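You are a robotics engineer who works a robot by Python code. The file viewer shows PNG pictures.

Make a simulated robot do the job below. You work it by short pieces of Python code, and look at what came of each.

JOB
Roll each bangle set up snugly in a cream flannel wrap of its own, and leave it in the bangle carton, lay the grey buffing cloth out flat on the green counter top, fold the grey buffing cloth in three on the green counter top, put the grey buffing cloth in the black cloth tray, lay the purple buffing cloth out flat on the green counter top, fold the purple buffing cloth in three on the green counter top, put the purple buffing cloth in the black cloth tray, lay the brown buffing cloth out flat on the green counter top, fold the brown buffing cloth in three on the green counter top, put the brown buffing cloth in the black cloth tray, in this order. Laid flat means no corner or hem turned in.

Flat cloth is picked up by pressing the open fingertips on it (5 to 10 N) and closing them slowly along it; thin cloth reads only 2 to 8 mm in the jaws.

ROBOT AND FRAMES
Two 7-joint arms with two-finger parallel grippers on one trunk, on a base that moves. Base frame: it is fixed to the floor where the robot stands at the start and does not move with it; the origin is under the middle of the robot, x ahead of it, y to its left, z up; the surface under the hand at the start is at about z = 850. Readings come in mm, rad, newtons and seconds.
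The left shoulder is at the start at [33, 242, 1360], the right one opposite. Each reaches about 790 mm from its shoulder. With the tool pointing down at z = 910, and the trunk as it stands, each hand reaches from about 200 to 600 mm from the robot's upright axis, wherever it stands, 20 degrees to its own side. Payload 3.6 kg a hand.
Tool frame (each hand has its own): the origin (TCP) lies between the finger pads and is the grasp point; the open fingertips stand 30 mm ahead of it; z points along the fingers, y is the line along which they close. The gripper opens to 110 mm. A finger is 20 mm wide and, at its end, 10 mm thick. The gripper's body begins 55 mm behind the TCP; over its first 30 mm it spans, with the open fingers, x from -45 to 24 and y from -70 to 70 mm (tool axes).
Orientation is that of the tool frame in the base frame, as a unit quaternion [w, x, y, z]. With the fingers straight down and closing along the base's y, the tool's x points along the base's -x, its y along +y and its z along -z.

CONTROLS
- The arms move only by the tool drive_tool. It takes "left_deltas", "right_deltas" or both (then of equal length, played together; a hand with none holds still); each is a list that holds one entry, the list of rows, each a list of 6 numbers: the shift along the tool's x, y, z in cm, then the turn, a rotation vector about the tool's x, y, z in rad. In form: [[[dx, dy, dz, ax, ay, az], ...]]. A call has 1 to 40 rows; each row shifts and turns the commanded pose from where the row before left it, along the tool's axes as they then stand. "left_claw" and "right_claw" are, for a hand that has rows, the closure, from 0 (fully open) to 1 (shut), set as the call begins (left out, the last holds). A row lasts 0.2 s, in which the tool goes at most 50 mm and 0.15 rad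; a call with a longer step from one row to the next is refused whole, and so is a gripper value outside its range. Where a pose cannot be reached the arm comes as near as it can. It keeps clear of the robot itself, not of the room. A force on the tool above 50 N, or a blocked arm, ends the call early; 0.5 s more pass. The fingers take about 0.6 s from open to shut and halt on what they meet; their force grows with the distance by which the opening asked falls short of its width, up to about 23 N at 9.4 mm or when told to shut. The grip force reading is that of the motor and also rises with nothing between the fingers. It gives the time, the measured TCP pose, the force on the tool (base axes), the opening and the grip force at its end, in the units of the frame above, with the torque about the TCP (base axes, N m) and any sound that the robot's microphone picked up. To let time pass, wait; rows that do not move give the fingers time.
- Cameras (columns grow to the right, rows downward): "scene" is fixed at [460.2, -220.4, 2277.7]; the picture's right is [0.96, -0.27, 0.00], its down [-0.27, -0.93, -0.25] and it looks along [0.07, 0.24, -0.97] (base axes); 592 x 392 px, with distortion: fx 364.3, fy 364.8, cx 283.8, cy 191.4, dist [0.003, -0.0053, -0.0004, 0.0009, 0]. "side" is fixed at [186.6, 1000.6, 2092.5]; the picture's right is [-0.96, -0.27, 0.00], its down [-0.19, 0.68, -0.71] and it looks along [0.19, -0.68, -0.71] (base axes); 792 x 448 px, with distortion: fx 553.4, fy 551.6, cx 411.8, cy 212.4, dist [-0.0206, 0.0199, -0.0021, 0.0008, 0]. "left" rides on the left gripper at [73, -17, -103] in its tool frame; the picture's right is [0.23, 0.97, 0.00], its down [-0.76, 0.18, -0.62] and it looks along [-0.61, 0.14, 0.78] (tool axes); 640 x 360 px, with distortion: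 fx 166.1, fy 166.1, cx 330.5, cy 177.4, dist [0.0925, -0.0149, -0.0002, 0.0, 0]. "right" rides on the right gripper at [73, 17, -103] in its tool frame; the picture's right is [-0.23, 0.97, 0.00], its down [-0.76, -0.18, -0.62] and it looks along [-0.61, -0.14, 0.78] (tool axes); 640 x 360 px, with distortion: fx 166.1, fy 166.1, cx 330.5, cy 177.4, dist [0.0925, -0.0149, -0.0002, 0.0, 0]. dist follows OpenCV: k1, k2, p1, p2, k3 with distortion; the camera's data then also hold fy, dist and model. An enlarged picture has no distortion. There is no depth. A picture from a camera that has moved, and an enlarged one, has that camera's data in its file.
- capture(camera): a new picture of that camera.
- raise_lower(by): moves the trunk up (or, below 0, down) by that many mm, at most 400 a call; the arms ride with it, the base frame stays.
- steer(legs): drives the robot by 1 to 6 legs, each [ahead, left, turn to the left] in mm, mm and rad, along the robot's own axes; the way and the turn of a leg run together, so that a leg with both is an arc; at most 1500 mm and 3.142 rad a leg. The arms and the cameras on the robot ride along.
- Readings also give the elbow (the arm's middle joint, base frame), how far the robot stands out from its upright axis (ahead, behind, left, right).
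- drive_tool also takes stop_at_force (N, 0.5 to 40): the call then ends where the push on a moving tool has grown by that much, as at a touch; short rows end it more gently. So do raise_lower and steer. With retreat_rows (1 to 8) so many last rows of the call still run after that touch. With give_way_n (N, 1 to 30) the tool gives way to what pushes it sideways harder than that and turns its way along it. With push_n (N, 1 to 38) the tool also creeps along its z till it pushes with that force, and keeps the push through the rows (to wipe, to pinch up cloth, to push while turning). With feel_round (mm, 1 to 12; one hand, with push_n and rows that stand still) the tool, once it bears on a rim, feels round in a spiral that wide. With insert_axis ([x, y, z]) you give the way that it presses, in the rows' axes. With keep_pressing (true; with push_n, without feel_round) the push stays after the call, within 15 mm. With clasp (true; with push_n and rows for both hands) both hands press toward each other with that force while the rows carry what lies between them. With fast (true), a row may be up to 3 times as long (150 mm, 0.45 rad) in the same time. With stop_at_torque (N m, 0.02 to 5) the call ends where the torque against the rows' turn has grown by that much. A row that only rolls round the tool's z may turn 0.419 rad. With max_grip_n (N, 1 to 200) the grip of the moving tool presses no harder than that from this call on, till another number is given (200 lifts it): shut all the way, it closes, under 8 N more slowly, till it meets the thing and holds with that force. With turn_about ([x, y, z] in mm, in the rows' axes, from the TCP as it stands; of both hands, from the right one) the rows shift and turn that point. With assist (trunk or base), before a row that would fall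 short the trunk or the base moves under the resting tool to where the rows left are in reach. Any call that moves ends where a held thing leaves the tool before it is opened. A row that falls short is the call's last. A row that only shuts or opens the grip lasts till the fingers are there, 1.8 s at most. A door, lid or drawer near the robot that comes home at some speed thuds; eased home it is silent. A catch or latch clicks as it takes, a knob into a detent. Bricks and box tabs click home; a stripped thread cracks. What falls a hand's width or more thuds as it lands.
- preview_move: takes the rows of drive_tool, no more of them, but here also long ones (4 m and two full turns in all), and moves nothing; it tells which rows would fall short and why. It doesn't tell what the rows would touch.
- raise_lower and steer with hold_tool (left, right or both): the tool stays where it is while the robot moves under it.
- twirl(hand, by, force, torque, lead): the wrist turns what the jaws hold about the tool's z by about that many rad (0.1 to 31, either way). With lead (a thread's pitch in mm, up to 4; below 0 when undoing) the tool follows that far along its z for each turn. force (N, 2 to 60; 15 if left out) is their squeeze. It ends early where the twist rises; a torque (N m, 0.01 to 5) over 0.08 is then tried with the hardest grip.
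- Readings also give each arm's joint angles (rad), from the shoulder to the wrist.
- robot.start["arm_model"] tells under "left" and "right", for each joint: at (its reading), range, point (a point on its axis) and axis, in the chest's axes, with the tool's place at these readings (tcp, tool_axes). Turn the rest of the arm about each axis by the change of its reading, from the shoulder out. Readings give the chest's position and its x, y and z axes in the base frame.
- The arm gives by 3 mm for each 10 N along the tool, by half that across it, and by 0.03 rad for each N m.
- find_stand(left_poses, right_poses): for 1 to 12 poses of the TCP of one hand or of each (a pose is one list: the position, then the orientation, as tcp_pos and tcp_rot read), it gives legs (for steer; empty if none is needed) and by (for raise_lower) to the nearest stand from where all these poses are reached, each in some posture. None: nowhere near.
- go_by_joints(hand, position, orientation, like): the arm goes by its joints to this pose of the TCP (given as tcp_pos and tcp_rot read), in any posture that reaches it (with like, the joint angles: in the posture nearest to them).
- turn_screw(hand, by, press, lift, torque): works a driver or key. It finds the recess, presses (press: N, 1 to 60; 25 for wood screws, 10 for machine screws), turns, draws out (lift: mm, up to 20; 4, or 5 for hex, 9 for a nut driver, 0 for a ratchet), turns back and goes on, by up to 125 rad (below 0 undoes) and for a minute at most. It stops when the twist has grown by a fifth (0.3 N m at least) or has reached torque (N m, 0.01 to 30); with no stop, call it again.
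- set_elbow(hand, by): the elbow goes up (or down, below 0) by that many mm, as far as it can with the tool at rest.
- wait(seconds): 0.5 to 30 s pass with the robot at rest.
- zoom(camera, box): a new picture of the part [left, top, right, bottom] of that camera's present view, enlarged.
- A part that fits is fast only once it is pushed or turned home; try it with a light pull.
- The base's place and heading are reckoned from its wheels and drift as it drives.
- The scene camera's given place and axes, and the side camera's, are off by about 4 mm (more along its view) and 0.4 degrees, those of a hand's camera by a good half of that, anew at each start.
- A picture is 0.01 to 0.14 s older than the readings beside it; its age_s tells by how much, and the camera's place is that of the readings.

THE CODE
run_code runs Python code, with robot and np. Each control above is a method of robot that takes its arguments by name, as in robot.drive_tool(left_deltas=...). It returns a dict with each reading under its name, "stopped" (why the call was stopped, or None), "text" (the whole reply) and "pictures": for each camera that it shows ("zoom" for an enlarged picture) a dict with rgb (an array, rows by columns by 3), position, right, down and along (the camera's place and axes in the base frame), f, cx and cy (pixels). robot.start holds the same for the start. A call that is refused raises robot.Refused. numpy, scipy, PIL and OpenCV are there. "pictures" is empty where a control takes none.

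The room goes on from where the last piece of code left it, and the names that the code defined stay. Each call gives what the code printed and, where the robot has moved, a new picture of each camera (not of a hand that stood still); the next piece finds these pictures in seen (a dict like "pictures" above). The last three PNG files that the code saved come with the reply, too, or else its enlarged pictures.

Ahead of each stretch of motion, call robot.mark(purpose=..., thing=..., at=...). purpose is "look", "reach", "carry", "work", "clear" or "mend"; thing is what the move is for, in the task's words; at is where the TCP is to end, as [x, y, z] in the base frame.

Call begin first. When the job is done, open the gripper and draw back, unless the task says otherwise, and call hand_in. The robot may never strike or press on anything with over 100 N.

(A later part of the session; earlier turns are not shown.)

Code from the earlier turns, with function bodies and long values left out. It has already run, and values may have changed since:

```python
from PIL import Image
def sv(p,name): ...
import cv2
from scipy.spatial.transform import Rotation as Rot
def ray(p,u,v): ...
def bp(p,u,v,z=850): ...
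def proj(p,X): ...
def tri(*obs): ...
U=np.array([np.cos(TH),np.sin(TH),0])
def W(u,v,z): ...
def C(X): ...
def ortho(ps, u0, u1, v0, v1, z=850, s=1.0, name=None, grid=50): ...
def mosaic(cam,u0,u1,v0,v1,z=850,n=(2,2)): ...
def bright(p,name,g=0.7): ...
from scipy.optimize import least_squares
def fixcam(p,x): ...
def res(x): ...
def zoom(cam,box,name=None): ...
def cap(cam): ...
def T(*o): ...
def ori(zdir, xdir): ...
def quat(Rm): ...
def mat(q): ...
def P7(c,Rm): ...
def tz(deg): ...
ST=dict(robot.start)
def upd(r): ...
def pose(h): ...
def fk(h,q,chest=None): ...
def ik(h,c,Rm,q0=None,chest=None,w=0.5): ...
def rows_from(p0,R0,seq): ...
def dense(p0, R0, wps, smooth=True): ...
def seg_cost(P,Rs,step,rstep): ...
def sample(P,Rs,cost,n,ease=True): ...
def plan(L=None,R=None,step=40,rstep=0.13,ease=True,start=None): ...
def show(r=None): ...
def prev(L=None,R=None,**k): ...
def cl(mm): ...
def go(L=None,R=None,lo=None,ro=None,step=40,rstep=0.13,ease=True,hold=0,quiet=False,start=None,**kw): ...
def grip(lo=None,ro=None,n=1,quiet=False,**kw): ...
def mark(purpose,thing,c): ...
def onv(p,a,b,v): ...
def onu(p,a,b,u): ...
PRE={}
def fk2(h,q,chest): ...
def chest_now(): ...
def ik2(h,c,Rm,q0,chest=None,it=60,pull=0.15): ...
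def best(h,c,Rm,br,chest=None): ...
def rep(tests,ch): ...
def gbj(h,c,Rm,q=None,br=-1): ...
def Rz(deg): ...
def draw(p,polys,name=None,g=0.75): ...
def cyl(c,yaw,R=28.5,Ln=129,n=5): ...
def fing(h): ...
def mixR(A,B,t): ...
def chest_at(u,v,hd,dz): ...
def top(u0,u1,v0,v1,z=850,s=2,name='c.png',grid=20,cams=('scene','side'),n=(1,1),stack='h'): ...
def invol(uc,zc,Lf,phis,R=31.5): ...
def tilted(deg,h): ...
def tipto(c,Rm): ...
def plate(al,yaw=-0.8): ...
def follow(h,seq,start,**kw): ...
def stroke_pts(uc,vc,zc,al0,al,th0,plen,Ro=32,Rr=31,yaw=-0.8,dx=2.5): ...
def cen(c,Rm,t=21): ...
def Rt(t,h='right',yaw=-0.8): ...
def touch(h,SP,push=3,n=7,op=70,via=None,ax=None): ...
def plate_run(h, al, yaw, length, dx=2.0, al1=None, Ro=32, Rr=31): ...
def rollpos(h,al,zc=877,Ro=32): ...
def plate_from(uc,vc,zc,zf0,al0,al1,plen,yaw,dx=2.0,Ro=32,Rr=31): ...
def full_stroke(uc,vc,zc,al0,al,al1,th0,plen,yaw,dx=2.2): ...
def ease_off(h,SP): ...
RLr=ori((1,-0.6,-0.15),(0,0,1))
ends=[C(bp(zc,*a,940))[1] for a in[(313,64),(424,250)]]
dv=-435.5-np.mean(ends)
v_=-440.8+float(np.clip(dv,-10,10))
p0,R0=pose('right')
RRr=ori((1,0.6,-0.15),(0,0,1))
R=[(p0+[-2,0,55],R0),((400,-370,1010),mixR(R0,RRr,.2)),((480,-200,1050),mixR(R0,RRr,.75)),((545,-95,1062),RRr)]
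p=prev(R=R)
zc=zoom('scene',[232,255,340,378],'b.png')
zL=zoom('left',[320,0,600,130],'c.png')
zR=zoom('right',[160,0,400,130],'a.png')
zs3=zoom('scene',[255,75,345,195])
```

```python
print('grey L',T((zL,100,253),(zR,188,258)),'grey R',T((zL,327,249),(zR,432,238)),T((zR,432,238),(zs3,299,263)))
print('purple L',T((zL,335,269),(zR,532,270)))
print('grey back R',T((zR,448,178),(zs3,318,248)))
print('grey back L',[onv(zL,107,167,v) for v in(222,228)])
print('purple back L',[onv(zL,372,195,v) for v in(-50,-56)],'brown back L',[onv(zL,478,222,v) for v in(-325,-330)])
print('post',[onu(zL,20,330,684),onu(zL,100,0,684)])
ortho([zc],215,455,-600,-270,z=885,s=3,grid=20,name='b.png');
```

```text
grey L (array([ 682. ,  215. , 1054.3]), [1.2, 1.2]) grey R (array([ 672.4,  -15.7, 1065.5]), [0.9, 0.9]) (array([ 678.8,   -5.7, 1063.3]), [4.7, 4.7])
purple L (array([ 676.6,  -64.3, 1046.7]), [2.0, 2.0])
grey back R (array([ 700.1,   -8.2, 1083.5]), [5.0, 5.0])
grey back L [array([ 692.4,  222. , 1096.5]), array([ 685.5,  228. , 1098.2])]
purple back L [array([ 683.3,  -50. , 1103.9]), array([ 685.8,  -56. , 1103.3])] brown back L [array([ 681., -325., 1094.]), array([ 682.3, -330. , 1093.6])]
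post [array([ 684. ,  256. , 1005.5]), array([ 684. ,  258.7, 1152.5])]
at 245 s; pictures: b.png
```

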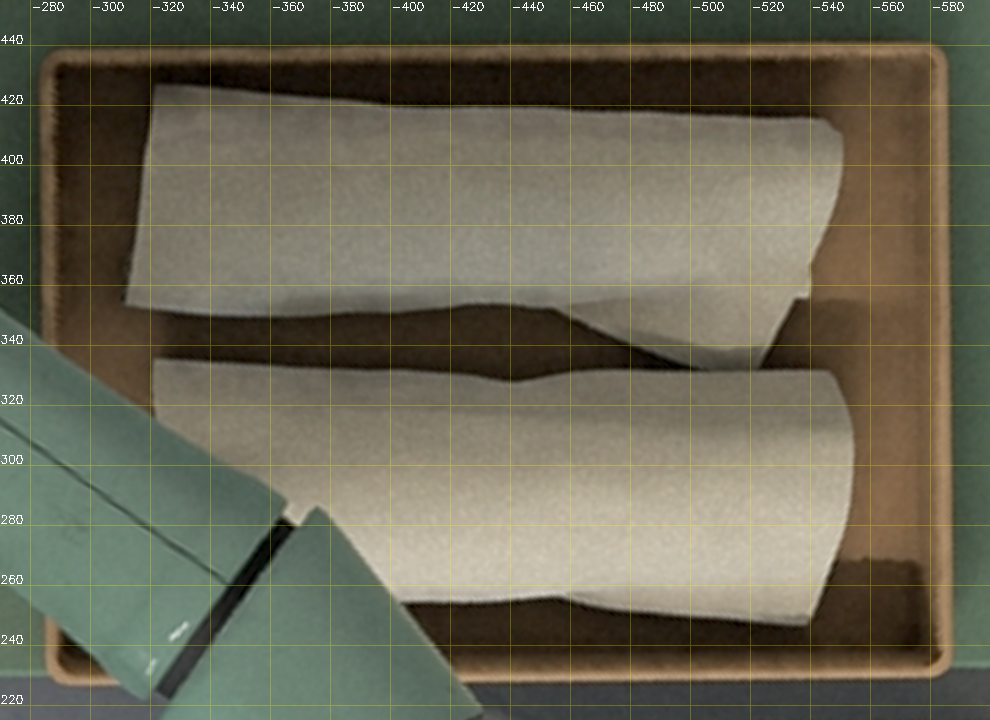

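```python
def Rh(h,t,yaw=0): return Rt(t,h,yaw)
def Rc(t,yaw=0,lean=0):  # closing along v, camera ahead
    return Rz(yaw)@Rot.from_rotvec(-U*np.radians(lean)).as_matrix()@ori(tz(t),(1,0,0) if t<60 else (0,0,1))
def fs(nm,L=None,R=None):
    kw={}
    if L: kw['left_poses']=[P7(*a) for a in L]
    if R: kw['right_poses']=[P7(*a) for a in R]
    print(nm,robot.find_stand(**kw)['text'].replace('\n',' '))
print(C(Rc(20,0,20)[:,2]))
fs('grey',[((659,207,1065),Rh('left',121))],[((655,-2,1068),Rh('right',121))])
fs('purple',[((659,-65,1055),Rh('left',121))],[((655,-272,1055),Rh('right',121))])
fs('brown',[((662,-341,1055),Rh('left',121))],[((662,-553,1055),Rh('right',121))])
fs('brown yaw',[((664,-331,1055),Rh('left',118,-25))],[((664,-543,1055),Rh('right',118,-25))])
fs('tray2',[((580,-285,885),Rc(30,0,20))],[((580,-485,885),Rc(30,0,20))])
tt=[('left','grey',(659,207,1065),Rh('left',121)),('right','grey',(655,-2,1068),Rh('right',121)),('left','purple',(659,-65,1055),Rh('left',121)),('right','purple',(655,-272,1055),Rh('right',121)),
('left','pull',(450,80,1200),Rh('left',75)),('right','pull',(450,-125,1200),Rh('right',75)),
('left','lay',(330,70,875),Rh('left',50)),('right','lay',(330,-135,875),Rh('right',50)),('left','near',(350,60,880),Rh('left',0)),('right','near',(350,-120,880),Rh('right',0)),
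('left','far',(570,60,880),Rh('left',0)),('right','far',(570,-120,880),Rh('right',0)),('left','f1',(510,60,885),Rh('left',-30)),('right','f1',(510,-120,885),Rh('right',-30)),('right','tray',(640,-490,890),Rc(25,0,0)),('right','tray',(560,-490,890),Rc(10,0,0))]
rep(tt,chest_at(10,25,0,-160))
```

```text
[ 0.3 -0.3 -0.9]
grey legs: [] by: -100.0
purple legs: [[75.0, -75.0, 0.0], [0.0, 0.0, -0.262]] by: -100.0
brown legs: None by: None
brown yaw legs: [[75.0, -75.0, 0.0], [0.0, 0.0, -0.524]] by: -100.0
tray2 legs: [[75.0, -75.0, 0.0], [0.0, 0.0, -0.524]] by: -100.0
l grey     | fail 244                                          | [ 62  33 -80  85 -48 -79  54] ez1041             
r grey     | fail 186                                          | [ 68  10 -89  72 -37 -90  51] ez1044             
l purple   | fail 52                                           | [ 69 -16 -94  39 -36 -89  59] ez1056             
r purple   | fail 284                                          | [ 56  46 -72  85 -60 -70  65] ez1046             
l pull     | [ 50 -10 -44 138  84 153  47] ez985               | [  48  -11  -44  138   29 -150   -8] ez982       
r pull     | fail 32                                           | fail 32                                          
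l lay      | [  67   13 -117  132  117  155  141] ez1029       | [-12   3 -51 132 -19 -93 -23] ez896              
r lay      | fail 9                                            | fail 9                                           
l near     | [  78   20  -95  117 -146  106  154] ez1093       | [  68   20  -85  117  103 -120   44] ez1049      
r near     | [  80   42  -98  128 -144  100  148] ez1117       | [  83   42 -101  128   97  -97   29] ez1127      
l far      | [  81    7  -87   60 -136  100  113] ez1111       | [  89    6 -102   60  115  -89   -9] ez1146      
r far      | [  80   24  -85   73 -136  100  108] ez1111       | [  76   24  -78   73  104 -105   -9] ez1094      
l f1       | [  82   -2  -90   39 -125  126   88] ez1113       | [  80   -2  -84   39  140 -129   -1] ez1106      
r f1       | [  82   17  -91   57 -124  125   86] ez1116       | [  78   17  -80   57  141 -134    0] ez1096      
r tray     | [  78   52  -82   49 -109   61  -20] ez1130       | [  74   51  -72   49   99  -64 -167] ez1118      
r tray     | [  81   61  -87   64 -115   78  -19] ez1149       | [  70   60  -68   64  103  -85 -153] ez1123
at 245 s; pictures: scene, side
```

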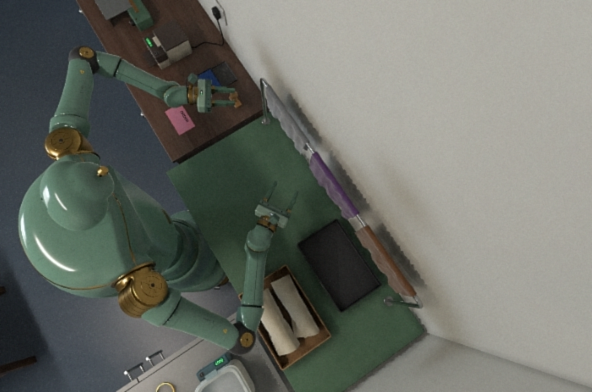

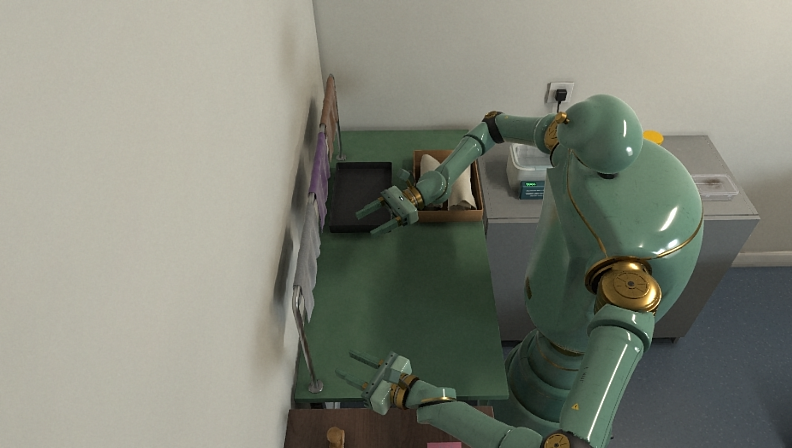

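```python
def fdir(t): return np.array(tz(t))
mark('reach','grey buffing cloth',(655,100,1065))
r=upd(robot.steer(legs=[[0.,-54.,0.]]));print(r['stopped'],ST['robot x, y, heading'],C([*ST['robot x, y, heading'][:2],0]))
r=upd(robot.raise_lower(by=-70));show(r)
tg=121
gL=np.array([686,205,1075.]);gR=np.array([680,0,1083.])
RgL=Rh('left',tg);RgR=Rh('right',tg)
L=[tipto(gL-fdir(tg)*65,RgL)];R=[tipto(gR-fdir(tg)*65,RgR)]
p=prev(L=L+[tipto(gL,RgL)],R=R+[tipto(gR,RgR)])
for h,w in(('left',L),('right',R)):
    pl=plan(**{'L' if h=='left' else 'R':w},step=60,rstep=0.3,ease=False)[h][1];q=np.array(ST[h+'_joint angles'])
    for c,Rm in pl:
        q,e,el=ik2(h,c,Rm,q,it=25,pull=0.05);pts=fk2(h,q,chest_now())[2];print(h[0],c,np.round(q*57.3),round(e),'el',el,'wr',C(pts[5]))
```

```text
None [2.5, 29.7, 0.276] [10.6 27.9  0. ]
 l: p[563.8 279.1 992.4] z[ 85. -50. -13.] x[12. -6. 99.] F[-0.3  0.2  0.8] open 39.8 g 0.0 q[ 51.  68. -69. 112. -49. -17. -53.]
 r: p[ 544.  -150.1  994.7] z[ 85.  51. -13.] x[11.  6. 99.] F[ 0.3 -0.4  0. ] open 69.5 g 0.0 q[ 45.  58. -63. 118. -17. -28. -88.]
 t 248.3 stopped: None chest [  57.6   26.  1202.8]
n [16, 16] every row is in reach
l [570.6 266.8 998. ] [ 36.  61. -52. 108. -73. -17. -25.] 0 el [ 177.4  528.1 1056.8] wr [406.8 363.2 993.8]
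l [ 577.4  254.4 1003.6] [ 31.  54. -47. 105. -87. -23.  -2.] 0 el [ 178.9  506.2 1023.6] wr [412.6 343.5 971.4]
l [ 584.2  242.1 1009.2] [ 32.  48. -49. 102. -88. -34.  14.] 0 el [ 189.1  484.9 1003.4] wr [418.9 316.5 952. ]
l [ 591.   229.7 1014.8] [ 33.  43. -51.  99. -84. -45.  25.] 0 el [202.8 461.  987.4] wr [425.9 283.4 937.4]
l [ 597.8  217.4 1020.5] [ 36.  37. -54.  95. -78. -56.  36.] 0 el [218.8 434.3 975.1] wr [433.5 245.6 929.1]
l [ 604.6  205.  1026.1] [ 38.  31. -57.  92. -70. -67.  46.] 0 el [235.9 405.1 966.7] wr [441.7 205.1 928.2]
r [ 553.1 -125.1 1001.3] [ 34.  48. -51. 114. -33. -23. -73.] 0 el [ 191.3 -432.7 1006.3] wr [ 390.1 -222.5  996.5]
r [ 562.2 -100.  1007.8] [ 26.  35. -41. 109. -53. -18. -56.] 0 el [ 179.8 -378.9  954.1] wr [ 398.1 -190.   975. ]
r [ 571.3  -75.  1014.4] [ 15.   8. -19. 104. -84.   4. -47.] 0 el [ 140.9 -247.7  895.7] wr [ 406.6 -150.1  956.6]
r [ 580.4  -50.  1020.9] [ 12. -18.  -3.  97. -77.  24. -73.] 0 el [ 128.6 -115.9  908.2] wr [ 415.7 -104.   943. ]
r [ 589.5  -25.  1027.5] [  15.  -21.   -8.   89.  -33.   23. -106.] 0 el [140.3 -99.4 916.8] wr [425.4 -53.3 935.9]
r [ 598.6    0.  1034.1] [  20.  -21.  -16.   80.    8.   33. -138.] 0 el [162.9 -96.2 924.4] wr [435.7   0.1 936.2]
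at 248 s; pictures: scene, right, left, side
```

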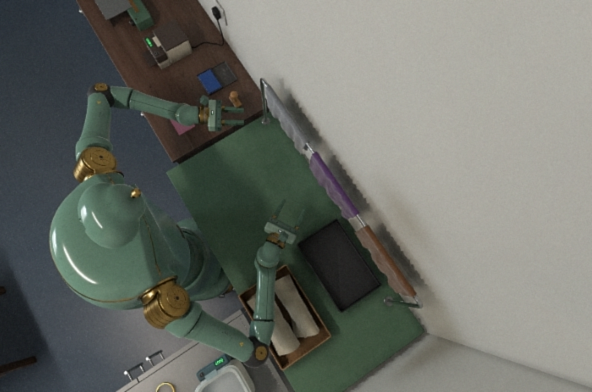

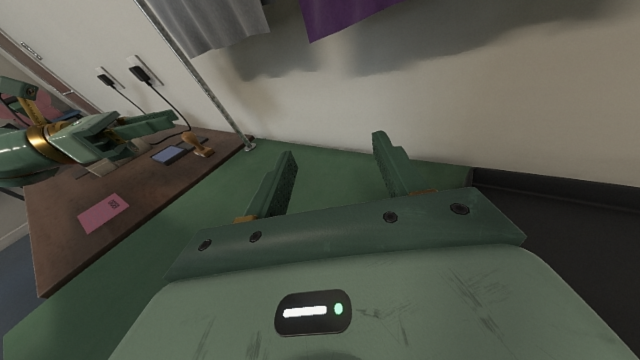

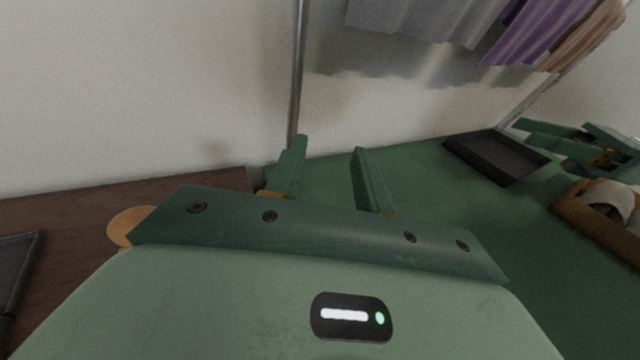

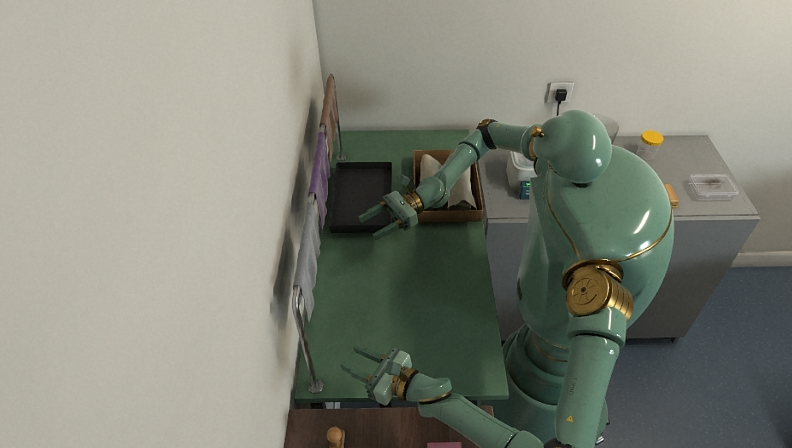

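```python
def ik_el(h,c,Rm,ez,br=-1,q0=None):
    rg=PRE[h][7];ch=chest_now();X=W(*c)
    if q0 is None: q0=best(h,c,Rm,br)[0]
    def f(q):
        p,Rt_,pts,_=fk2(h,q,ch);return np.r_[p-X,300*cv2.Rodrigues(Rm@Rt_.T)[0].ravel(),0.05*(pts[3][2]-ez)]
    s=least_squares(f,np.clip(q0,rg[:,0]+.06,rg[:,1]-.06),bounds=(rg[:,0]+.05,rg[:,1]-.05));return s.x,np.linalg.norm(s.fun[:6])
def simj(h,q,n=7):
    q0=np.array(ST[h+'_joint angles'])
    for t in np.linspace(0,1,n):
        p,Rt_,pts,_=fk2(h,q0+(q-q0)*t,chest_now());print('   ',C(p),np.round(C(Rt_[:,2])*100),'wr',C(pts[5]),'el',C(pts[3]))
preL=tipto(gL-fdir(tg)*55,RgL);preR=tipto(gR-fdir(tg)*55,RgR)
qL,e=ik_el('left',*preL,1080);print(np.round(qL*57.3),e);simj('left',qL)
qR,e=ik_el('right',*preR,1090);print(np.round(qR*57.3),e);simj('right',qR)
```

```text
[  73.   35. -106.   91.  -29. -104.   69.] 4.5804261947308154e-05
    [563.3 278.3 993. ] [ 85. -51. -13.] wr [ 401.4  374.7 1017.6] el [ 185.1  546.4 1104.5]
    [587.4 273.3 988.1] [ 92. -39.  -4.] wr [412.8 348.  996.7] el [ 208.9  530.7 1090.6]
    [605.2 266.1 986.1] [ 96. -28.   4.] wr [422.9 319.2 978.6] el [ 233.2  512.5 1080.7]
    [616.9 256.1 988.6] [ 98. -17.  13.] wr [431.4 289.3 963.3] el [ 257.5  492.2 1074.8]
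    [622.2 242.9 996.9] [97. -9. 24.] wr [438.6 259.7 950.8] el [ 281.2  469.9 1072.8]
    [ 621.1  226.1 1011.3] [93. -3. 37.] wr [444.7 231.4 940.9] el [ 303.6  445.9 1074.6]
    [ 613.1  205.  1031.2] [86.  0. 52.] wr [450.2 205.1 933.4] el [ 324.2  420.6 1080. ]
[  79.    8. -115.   79.   -7. -118.   71.] 6.184427126395288e-05
    [ 543.9 -150.7  994.8] [ 85.  51. -13.] wr [ 382.3 -247.6 1019.2] el [ 197.6 -467.  1058.5]
    [ 574.1 -136.   962.5] [ 92.  37. -17.] wr [ 400.1 -205.6  994. ] el [ 232.5 -436.5 1043. ]
    [ 595.6 -116.   942.2] [ 96.  23. -17.] wr [ 413.5 -159.6  974.2] el [ 267.3 -401.5 1036.7]
    [610.6 -92.9 938.8] [ 99.  11. -11.] wr [ 422.8 -113.4  959.2] el [ 300.  -363.  1039.2]
    [619.4 -67.1 955. ] [100.   2.   3.] wr [429.5 -70.3 948.7] el [ 328.6 -322.  1049.8]
    [619.8 -36.8 990.1] [97. -2. 25.] wr [435.9 -32.3 942.5] el [ 351.6 -279.5 1067.3]
    [ 607.1    0.  1039.2] [86. -0. 52.] wr [444.3  -0.1 941.3] el [ 367.7 -236.4 1090. ]
at 248 s; pictures: none, as the robot has not moved
```

```python
r=gbj('left',*preL,q=qL)
r=gbj('right',*preR,q=qR)
zL=zoom('left',[200,30,480,220],'a.png');zR=zoom('right',[180,30,460,220],'b.png');print(C(ST['left_elbow']),C(ST['right_elbow']))
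```

```text
Traceback (most recent call last):
  File "code79", line 2, in <module>
    r=gbj('left',*preL,q=qL)
  File "code13", line 5, in gbj
    r=upd(robot.go_by_joints(hand=h,position=[float(a) for a in W(*c)],orientation=quat(Rm),like=[float(a) for a in q]));show(r);return r
          ~~~~~~~~~~~~~~~~~~^^^^^^^^^^^^^^^^^^^^^^^^^^^^^^^^^^^^^^^^^^^^^^^^^^^^^^^^^^^^^^^^^^^^^^^^^^^^^^^^^^^^^^^^^^^
Refused: it found no way there; nothing moved
at 248 s; pictures: scene, side
```

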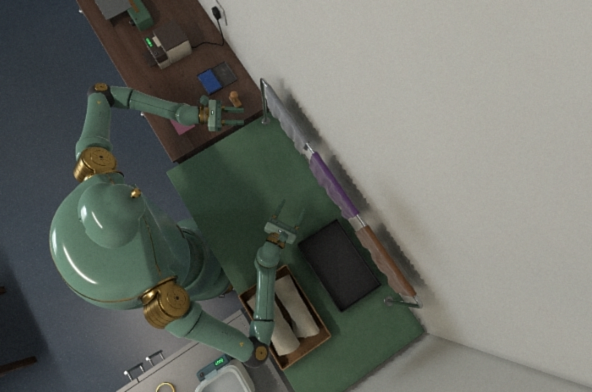

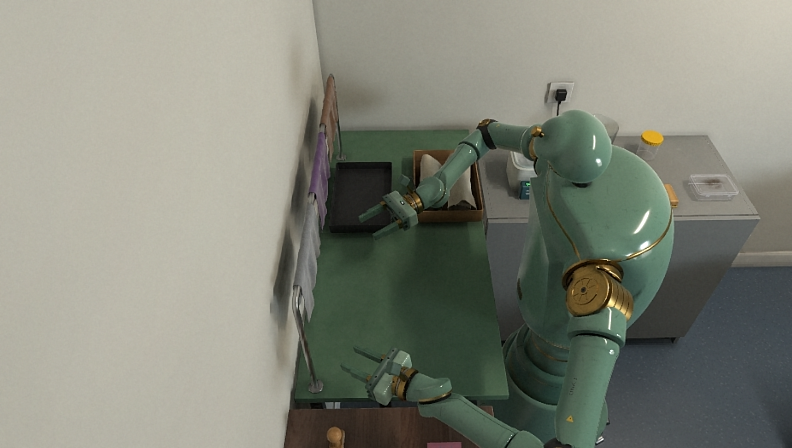

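```python
def jpath(h,q,n=9,lift=0):
    q0=np.array(ST[h+'_joint angles']);o=[]
    for t in np.linspace(0,1,n)[1:]:
        p,Rt_,pts,_=fk2(h,q0+(q-q0)*t,chest_now());o.append((C(p)+[0,0,lift*np.sin(np.pi*t)],Rt_))
    return o
L=jpath('left',qL,lift=15);R=jpath('right',qR,lift=35);L[-1]=preL;R[-1]=preR
p=prev(L=L,R=R)
if 'every row' in p['text']:
    r=go(L=L[:4],R=R[:4],lo=44,ro=44,step=30);print(C(ST['left_elbow']),C(ST['right_elbow']))
    if min(ST['left_elbow'][2],ST['right_elbow'][2])>1000 and not r['stopped']:
        r=go(L=L[4:],R=R[4:],step=25);print(C(ST['left_elbow']),C(ST['right_elbow']))
zL=zoom('left',[200,30,480,220],'a.png');zR=zoom('right',[180,30,460,220],'b.png')
```

```text
n [17, 17] every row is in reach
 l: p[610.1 262.5 999.9] z[ 96. -25.   7.] x[10. 61. 78.] F[-0.3  0.2  0.6] open 43.8 g 0.1 q[ 40.  52. -55. 106. -42. -37. -26.]
 r: p[ 602.1 -111.2  971.5] z[ 97.  19. -15.] x[ 24. -61.  76.] F[ 0.4 -0.4 -0.5] open 43.0 g 0.1 q[ 39.  33. -53. 108. -10. -54. -58.]
 t 251.2 stopped: stopped in row 9 (right hand): the arm was blocked (forearm on something outside); the commanded pose is now the measured one chest [  58.3   26.2 1202.3]
  | left joints allow a turn about the tool's z of: [3.491, -5.934]
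  | right joints allow a turn about the tool's z of: [2.443, -3.491]
  | the right forearm leant on something, up to 27 N
  | stops so far: 1
  | stopped in row 9 (right hand): the arm was blocked (forearm on something outside); the commanded pose is now the measured one
[ 207.7  496.1 1028.9] [ 231.6 -368.   973.8]
at 251 s; pictures: scene, right, left, side, a.png, b.png
```

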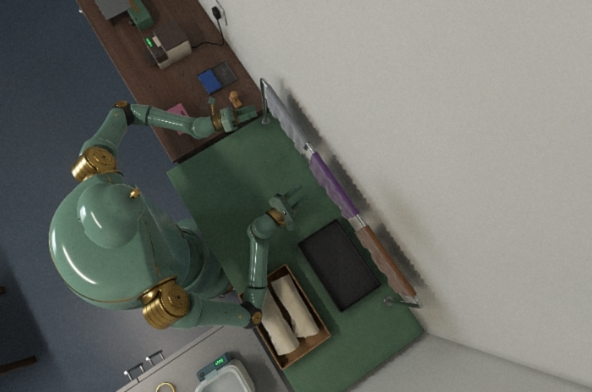

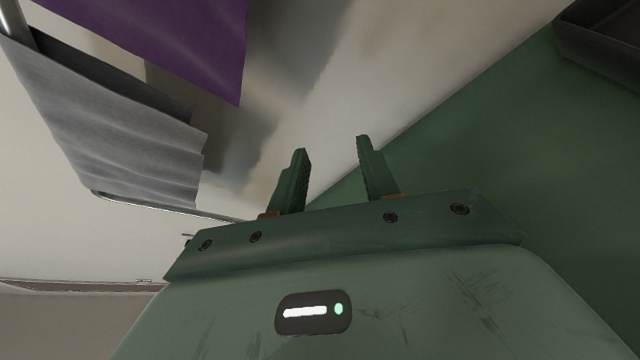

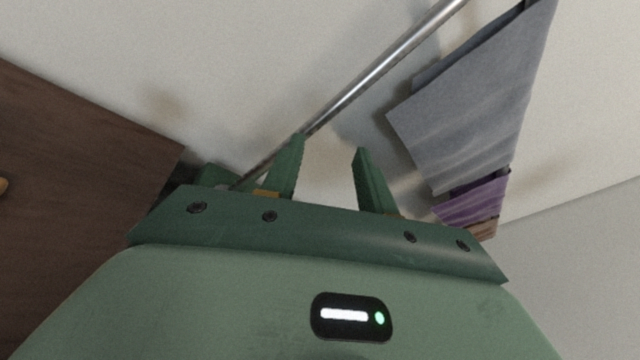

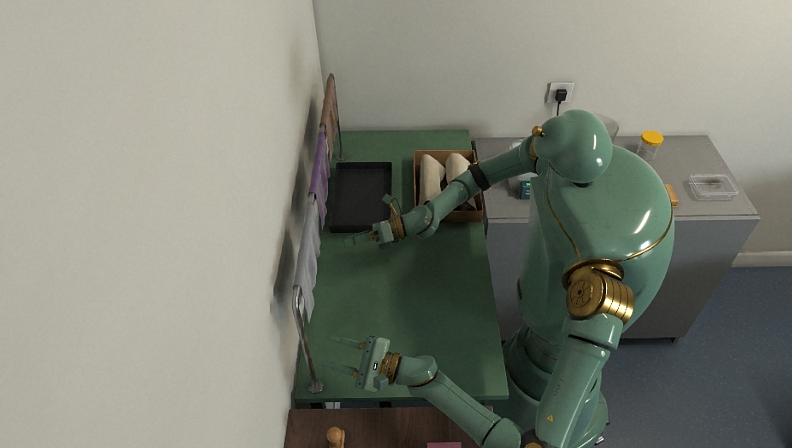

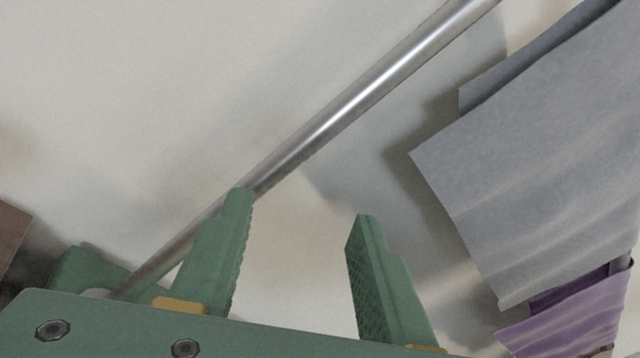

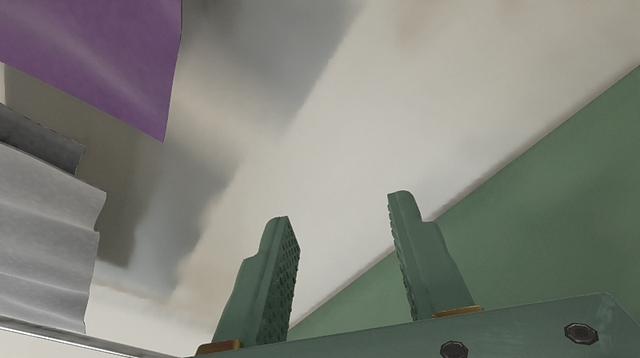

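```python
mark('mend','bangle carton',pose('right')[0])
r=upd(robot.set_elbow(hand='right',by=160));show(r);print(C(ST['right_elbow']))
r=upd(robot.set_elbow(hand='left',by=100));print(C(ST['left_elbow']))
zd=zoom('side',[400,135,500,235],'c.png');zc=zoom('scene',[232,255,340,378]);ortho([zc],215,455,-600,-270,z=885,s=3,grid=20,name='b.png');
```

```text
l: p[610.1 262.7 999.6] z[ 96. -25.   7.] x[10. 61. 78.] F[-0.2  0.3  0.6] open 43.8 g 0.0 q[ 40.  52. -55. 106. -42. -37. -26.]
 r: p[ 602.3 -110.9  972.3] z[ 97.  19. -14.] x[ 23. -61.  76.] F[ 0.3 -0.3 -0.2] open 43.0 g 0.1 q[  86.   38. -114.  108.   -2.  -76.   -3.]
 t 252.9 stopped: None chest [  58.6   26.5 1201.8]
  | stops so far: 1
[ 330.1 -387.1 1136. ]
[ 266.5  508.3 1127.1]
at 254 s; pictures: scene, side, c.png, b.png
```

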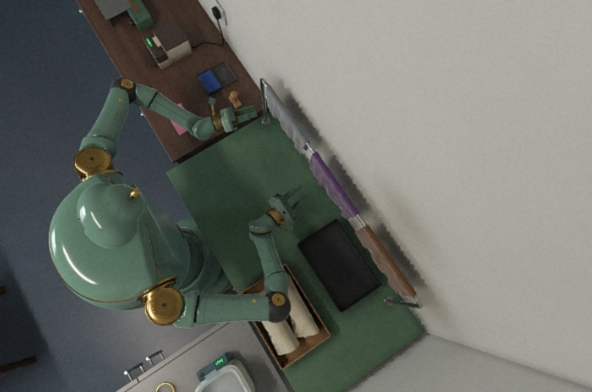

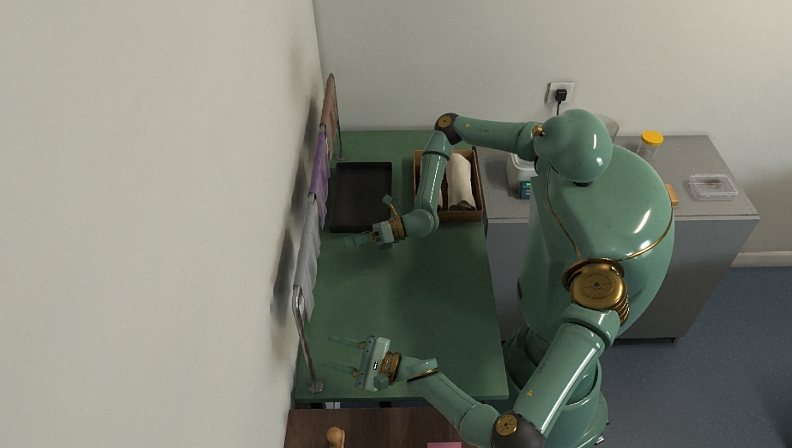

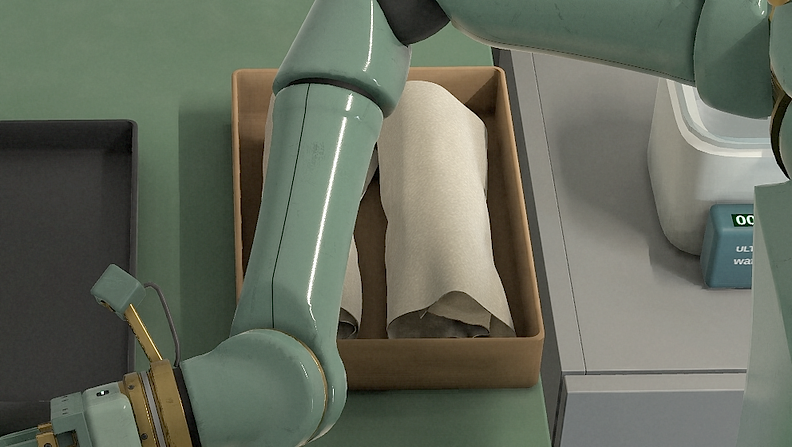

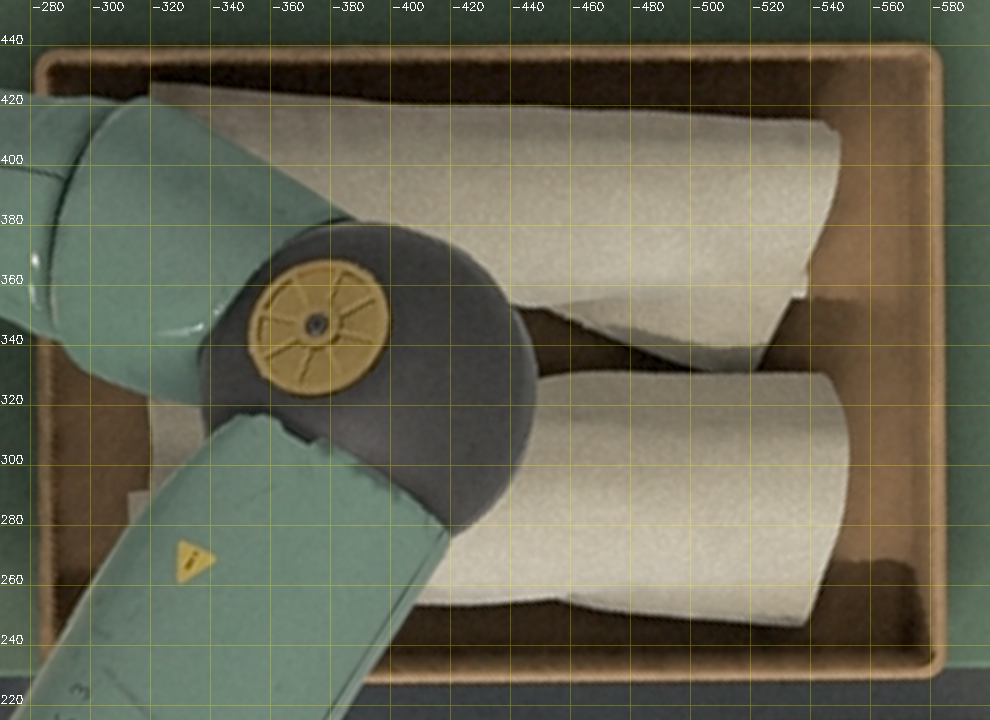

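```python
def simp(L=None,R=None,verbose=False,q0=None,start=None,chest=None):
    pl=plan(L,R,step=25,rstep=0.1,ease=False,start=start);res={}
    for h,(rows,seq) in pl.items():
        q=np.array(ST[h+'_joint angles'] if q0 is None else q0[h]);els=[];wr=[];em=0
        for c,Rm in seq:
            q,e,el=ik2(h,c,Rm,q,chest=chest,it=12,pull=0.0);pts=fk2(h,q,chest or chest_now())[2];els.append(el);wr.append(C(pts[5]));em=max(em,e)
            if verbose: print('  ',h[0],c,np.round(q*57.3),round(e),'el',el)
        els=np.array(els);wr=np.array(wr);res[h]=q
        print(' sim',h[0],'err',round(em,1),'min elbow',els[els[:,2].argmin()],'end elbow',els[-1],'min wrist z',round(wr[:,2].min()),'q',np.round(q*57.3))
    return res
print('check of last move');simp(L=L[:4],R=R[:4],q0={'left':np.radians([51,68,-69,112,-49,-17,-53]),'right':np.radians([45,58,-63,118,-17,-28,-88])},start={'left':(np.array([563.8,279.1,992.4]),RLr),'right':(np.array([544,-150,994.7]),RRr)})
print('next');simp(L=[preL],R=[preR]);simp(L=[preL,tipto(gL,RgL)],R=[preR,tipto(gR,RgR)]);
```

```text
check of last move
 sim l err 0.0 min elbow [ 208.8  472.8 1002.3] end elbow [ 208.8  472.8 1002.3] min wrist z 978 q [ 36.  45. -50. 104. -45. -40. -18.]
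 sim r err 0.0 min elbow [ 220.7 -313.5  940.6] end elbow [ 220.7 -313.5  940.6] min wrist z 994 q [ 33.  22. -45. 104. -17. -55. -54.]
next
 sim l err 0.0 min elbow [ 289.4  425.5 1030. ] end elbow [ 289.4  425.5 1030. ] min wrist z 933 q [ 58.  36. -84.  91. -48. -88.  57.]
 sim r err 0.0 min elbow [ 332.5 -253.6 1025. ] end elbow [ 332.5 -253.6 1025. ] min wrist z 941 q [ 63.  12. -92.  79. -37. -98.  52.]
 sim l err 0.0 min elbow [ 293.1  423.6 1032.8] end elbow [ 313.   410.7 1048.6] min wrist z 935 q [ 64.  33. -84.  84. -46. -82.  57.]
 sim r err 0.0 min elbow [ 335.5 -251.8 1029. ] end elbow [ 350.  -239.2 1050.9] min wrist z 943 q [ 69.   9. -91.  71. -35. -92.  53.]
at 254 s; pictures: none, as the robot has not moved
```

```python
mark('reach','grey buffing cloth',tipto(gL,RgL)[0])
r=go(L=[preL],R=[preR],step=25);print(C(ST['left_elbow']),C(ST['right_elbow']))
zL0,zR0=zL,zR
zL=zoom('left',[200,30,480,220],'a.png');zR=zoom('right',[180,30,460,220],'b.png')
```

```text
l: p[ 613.4  204.7 1031.3] z[86.  0. 51.] x[ -0. 100.   0.] F[-0.4  0.2  0.4] open 43.8 g 0.1 q[ 59.  36. -85.  92. -47. -89.  57.]
 r: p[ 606.4    0.5 1039.3] z[86.  1. 51.] x[   1. -100.    0.] F[ 0.5 -0.4 -0.5] open 43.0 g 0.0 q[ 63.  12. -91.  80. -37. -98.  51.]
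 t 256.9 stopped: None chest [  58.4   26.2 1202.4]
  | left joints allow a turn about the tool's z of: [4.887, -2.094]
  | right joints allow a turn about the tool's z of: [2.269, -4.887]
  | stops so far: 1
[ 290.7  426.4 1031.9] [ 331.3 -255.2 1024. ]
at 257 s; pictures: scene, right, left, side, a.png, b.png
```

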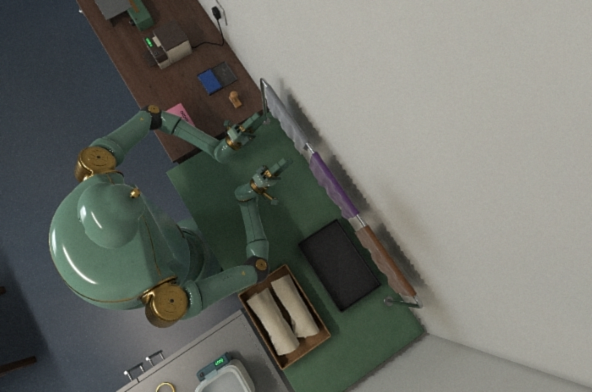

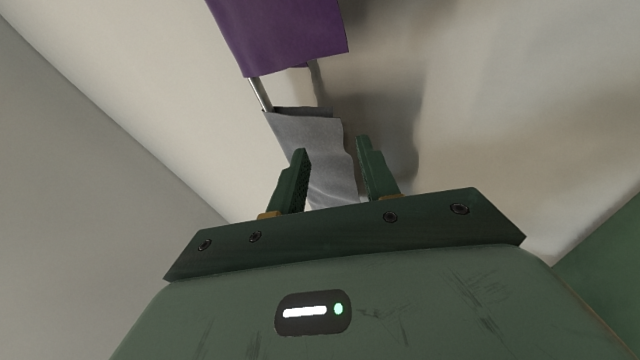

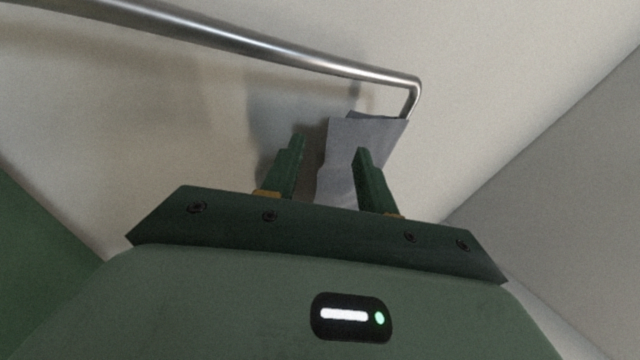

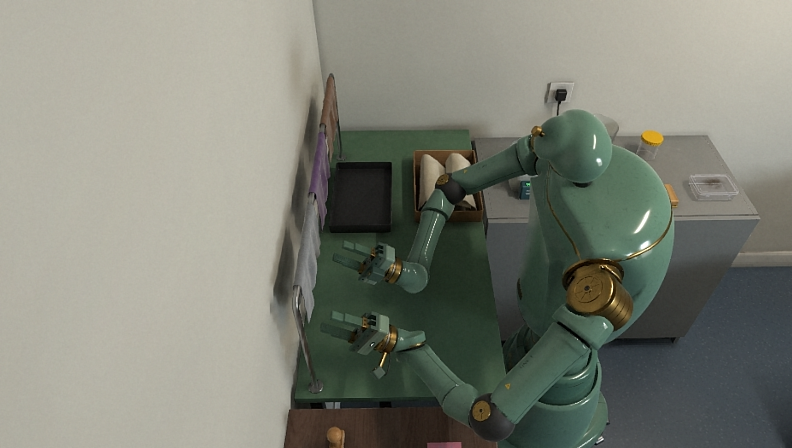

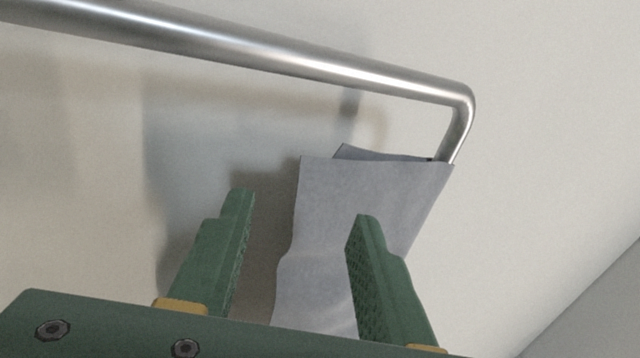

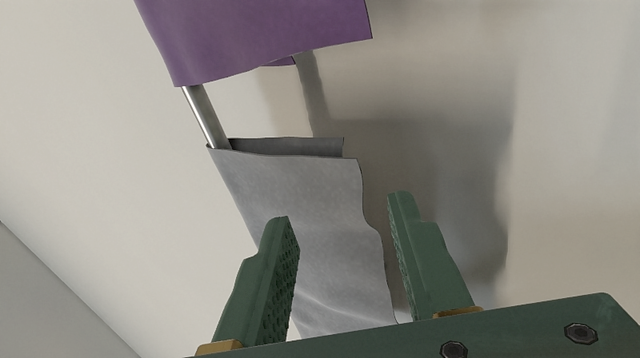

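```python
print('L front',T((zL,301,156),(zL0,409,154)),'L back',T((zL,343,143),(zL0,459,88)))
print('R front',T((zR,359,159),(zR0,106,193)),'R back',T((zR,343,138),(zR0,85,147)))
print('purple L',T((zR,372,38),(zR0,164,143)))
zs3=zoom('scene',[270,100,340,170]);bright(zs3,'c.png')
ortho([zs3],640,720,-80,250,z=1063,s=3,grid=10,name='a.png');
```

```text
L front (array([ 672.4,  222.9, 1059.5]), [0.3, 0.3]) L back (array([ 688.4,  225.2, 1097.9]), [0.5, 0.5])
R front (array([ 671.4,  -11.9, 1061.3]), [0.2, 0.2]) R back (array([ 692.3,  -16.3, 1081.3]), [0.7, 0.7])
purple L (array([ 673.9,  -61.6, 1044.9]), [0.9, 0.9])
at 257 s; pictures: c.png, a.png
```

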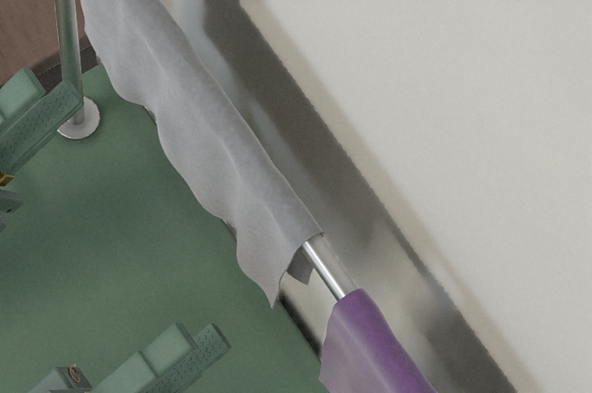

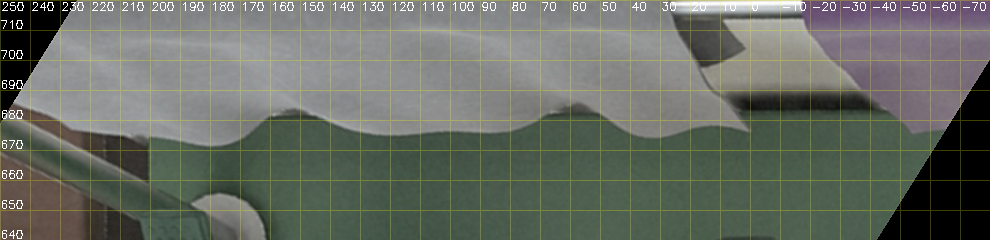

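```python
gL=np.array([677,210.5,1078.5]);gR=np.array([676,0.5,1080.])
L=[tipto(gL-fdir(tg)*25+[0,0,-2],RgL),tipto(gL,RgL)];R=[tipto(gR-fdir(tg)*25+[0,0,-2],RgR),tipto(gR,RgR)]
r=go(L=L,R=R,step=12,quiet=True)
zL0=zoom('left',[260,80,400,190]);zR0=zoom('right',[260,80,400,190])
Image.fromarray(np.hstack([zL0['rgb'],zR0['rgb']])).save('c.png')
r=grip(lo=0,ro=0,n=2,max_grip_n=22)
zL=zoom('left',[260,80,400,190],'a.png');zR=zoom('right',[260,80,400,190],'b.png')
```

```text
l: p[ 651.8  210.2 1062.7] z[86. -1. 52.] x[  1. 100.  -0.] F[-0.1  0.2  0.1] open 2.0 g 23.1 q[ 64.  35. -84.  87. -46. -82.  56.]
 r: p[ 650.5   -0.2 1063.7] z[86. -0. 51.] x[  -0. -100.   -0.] F[ 0.3 -0.3 -0.3] open 1.8 g 22.5 q[ 68.  10. -90.  72. -37. -91.  51.]
 t 259.5 stopped: None chest [  58.5   26.1 1202.4]
  | left joints allow a turn about the tool's z of: [4.712, -2.269]
  | right joints allow a turn about the tool's z of: [2.269, -4.712]
  | stops so far: 1
at 260 s; pictures: scene, right, left, side, c.png, a.png, b.png
```

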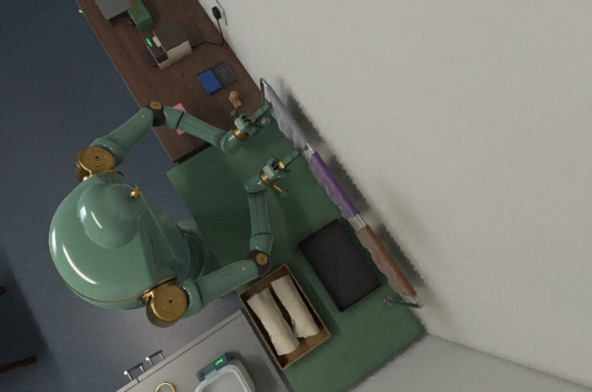

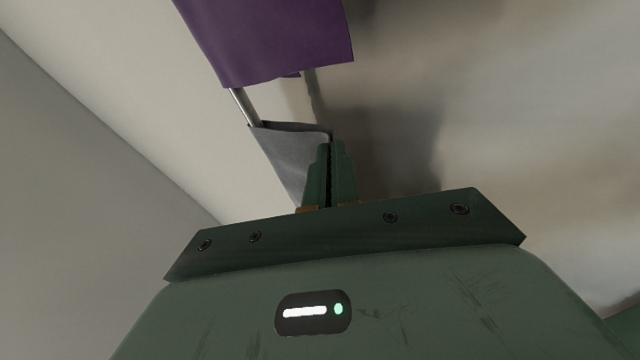

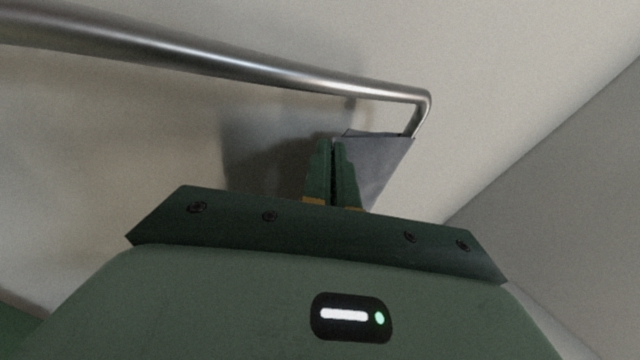

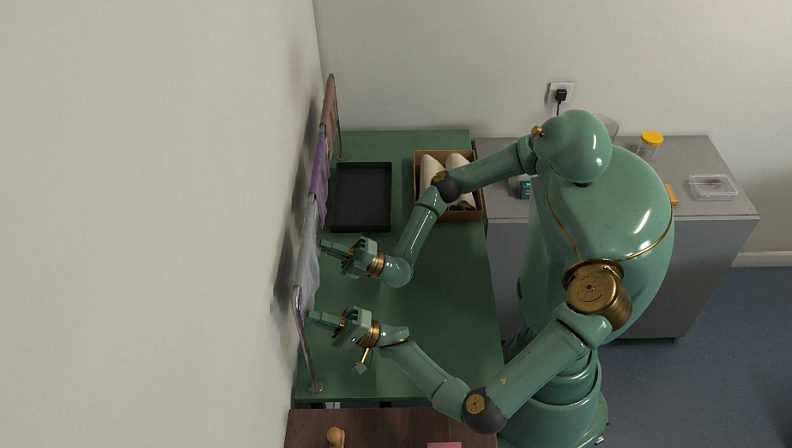

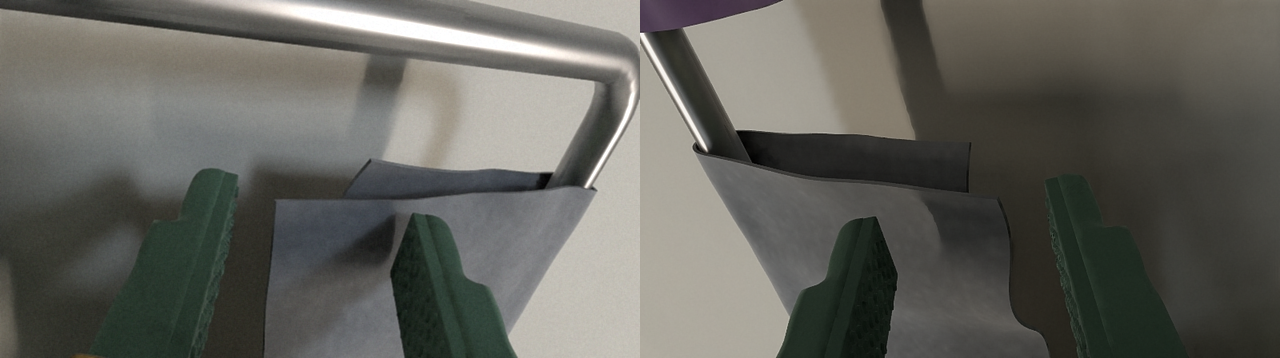

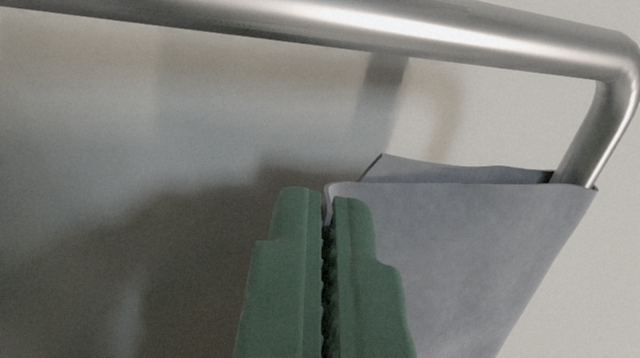

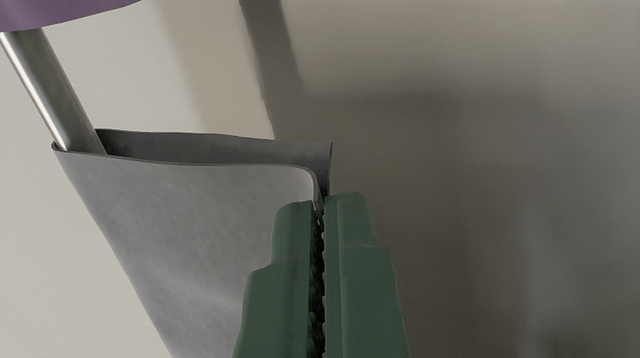

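```python
def pair(pts,vl,vr,yaw=0,dz=(0,0),du=(0,0)):
    L=[];R=[]
    for p_ in pts:
        u,z,t=p_[:3];dv=p_[3] if len(p_)>3 else 0
        L.append(tipto((u+du[0],vl+dv,z+dz[0]),Rh('left',t,yaw)));R.append(tipto((u+du[1],vr+dv,z+dz[1]),Rh('right',t,yaw)))
    return L,R
pull=[(640,1090,112),(595,1126,95),(560,1180,75),(525,1250,52),(490,1320,35),(470,1345,32)]
L,R=pair(pull,211,0)
simp(L,R);p=prev(L,R,step=25)
if 'every row' in p['text']:
    mark('carry','grey buffing cloth',(370,10,885))
    r=go(L[:3],R[:3],step=22,rstep=0.11)
zL=zoom('left',[200,30,480,220],'a.png');zR=zoom('right',[180,30,460,220],'b.png');zs=zoom('side',[270,160,430,340],'c.png')
```

```text
sim l err 0.0 min elbow [ 296.4  442.  1055.8] end elbow [ 288.3  436.3 1361.7] min wrist z 989 q [ 133.   38.  -70.   99.  155. -146.   32.]
 sim r err 117.2 min elbow [ 341.5 -216.5 1033.6] end elbow [ 334.3 -243.  1375.3] min wrist z 990 q [ 129.    9.  -64.   85.  153. -155.   50.]
n [17, 17] every row is in reach
 l: p[ 531.1  210.6 1188.4] z[ 97.   0. -26.] x[ -1. 100.  -0.] F[ 0.2 -0.1  1. ] open 2.0 g 23.8 q[  78.   47.  -60.  137.   54. -113.   17.]
 r: p[ 530.8    0.2 1187.7] z[ 97.  -0. -26.] x[  -0. -100.    0.] F[ 0.6 -0.6 -0.3] open 1.8 g 22.8 q[  63.    2.  -51.  121.   34. -133.    4.]
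 t 262.3 stopped: None chest [  58.2   26.  1202.9]
  | left joints allow a turn about the tool's z of: [4.014, -4.014]
  | right joints allow a turn about the tool's z of: [1.745, -4.014]
  | stops so far: 1
at 262 s; pictures: scene, right, left, side, a.png, b.png, c.png
```

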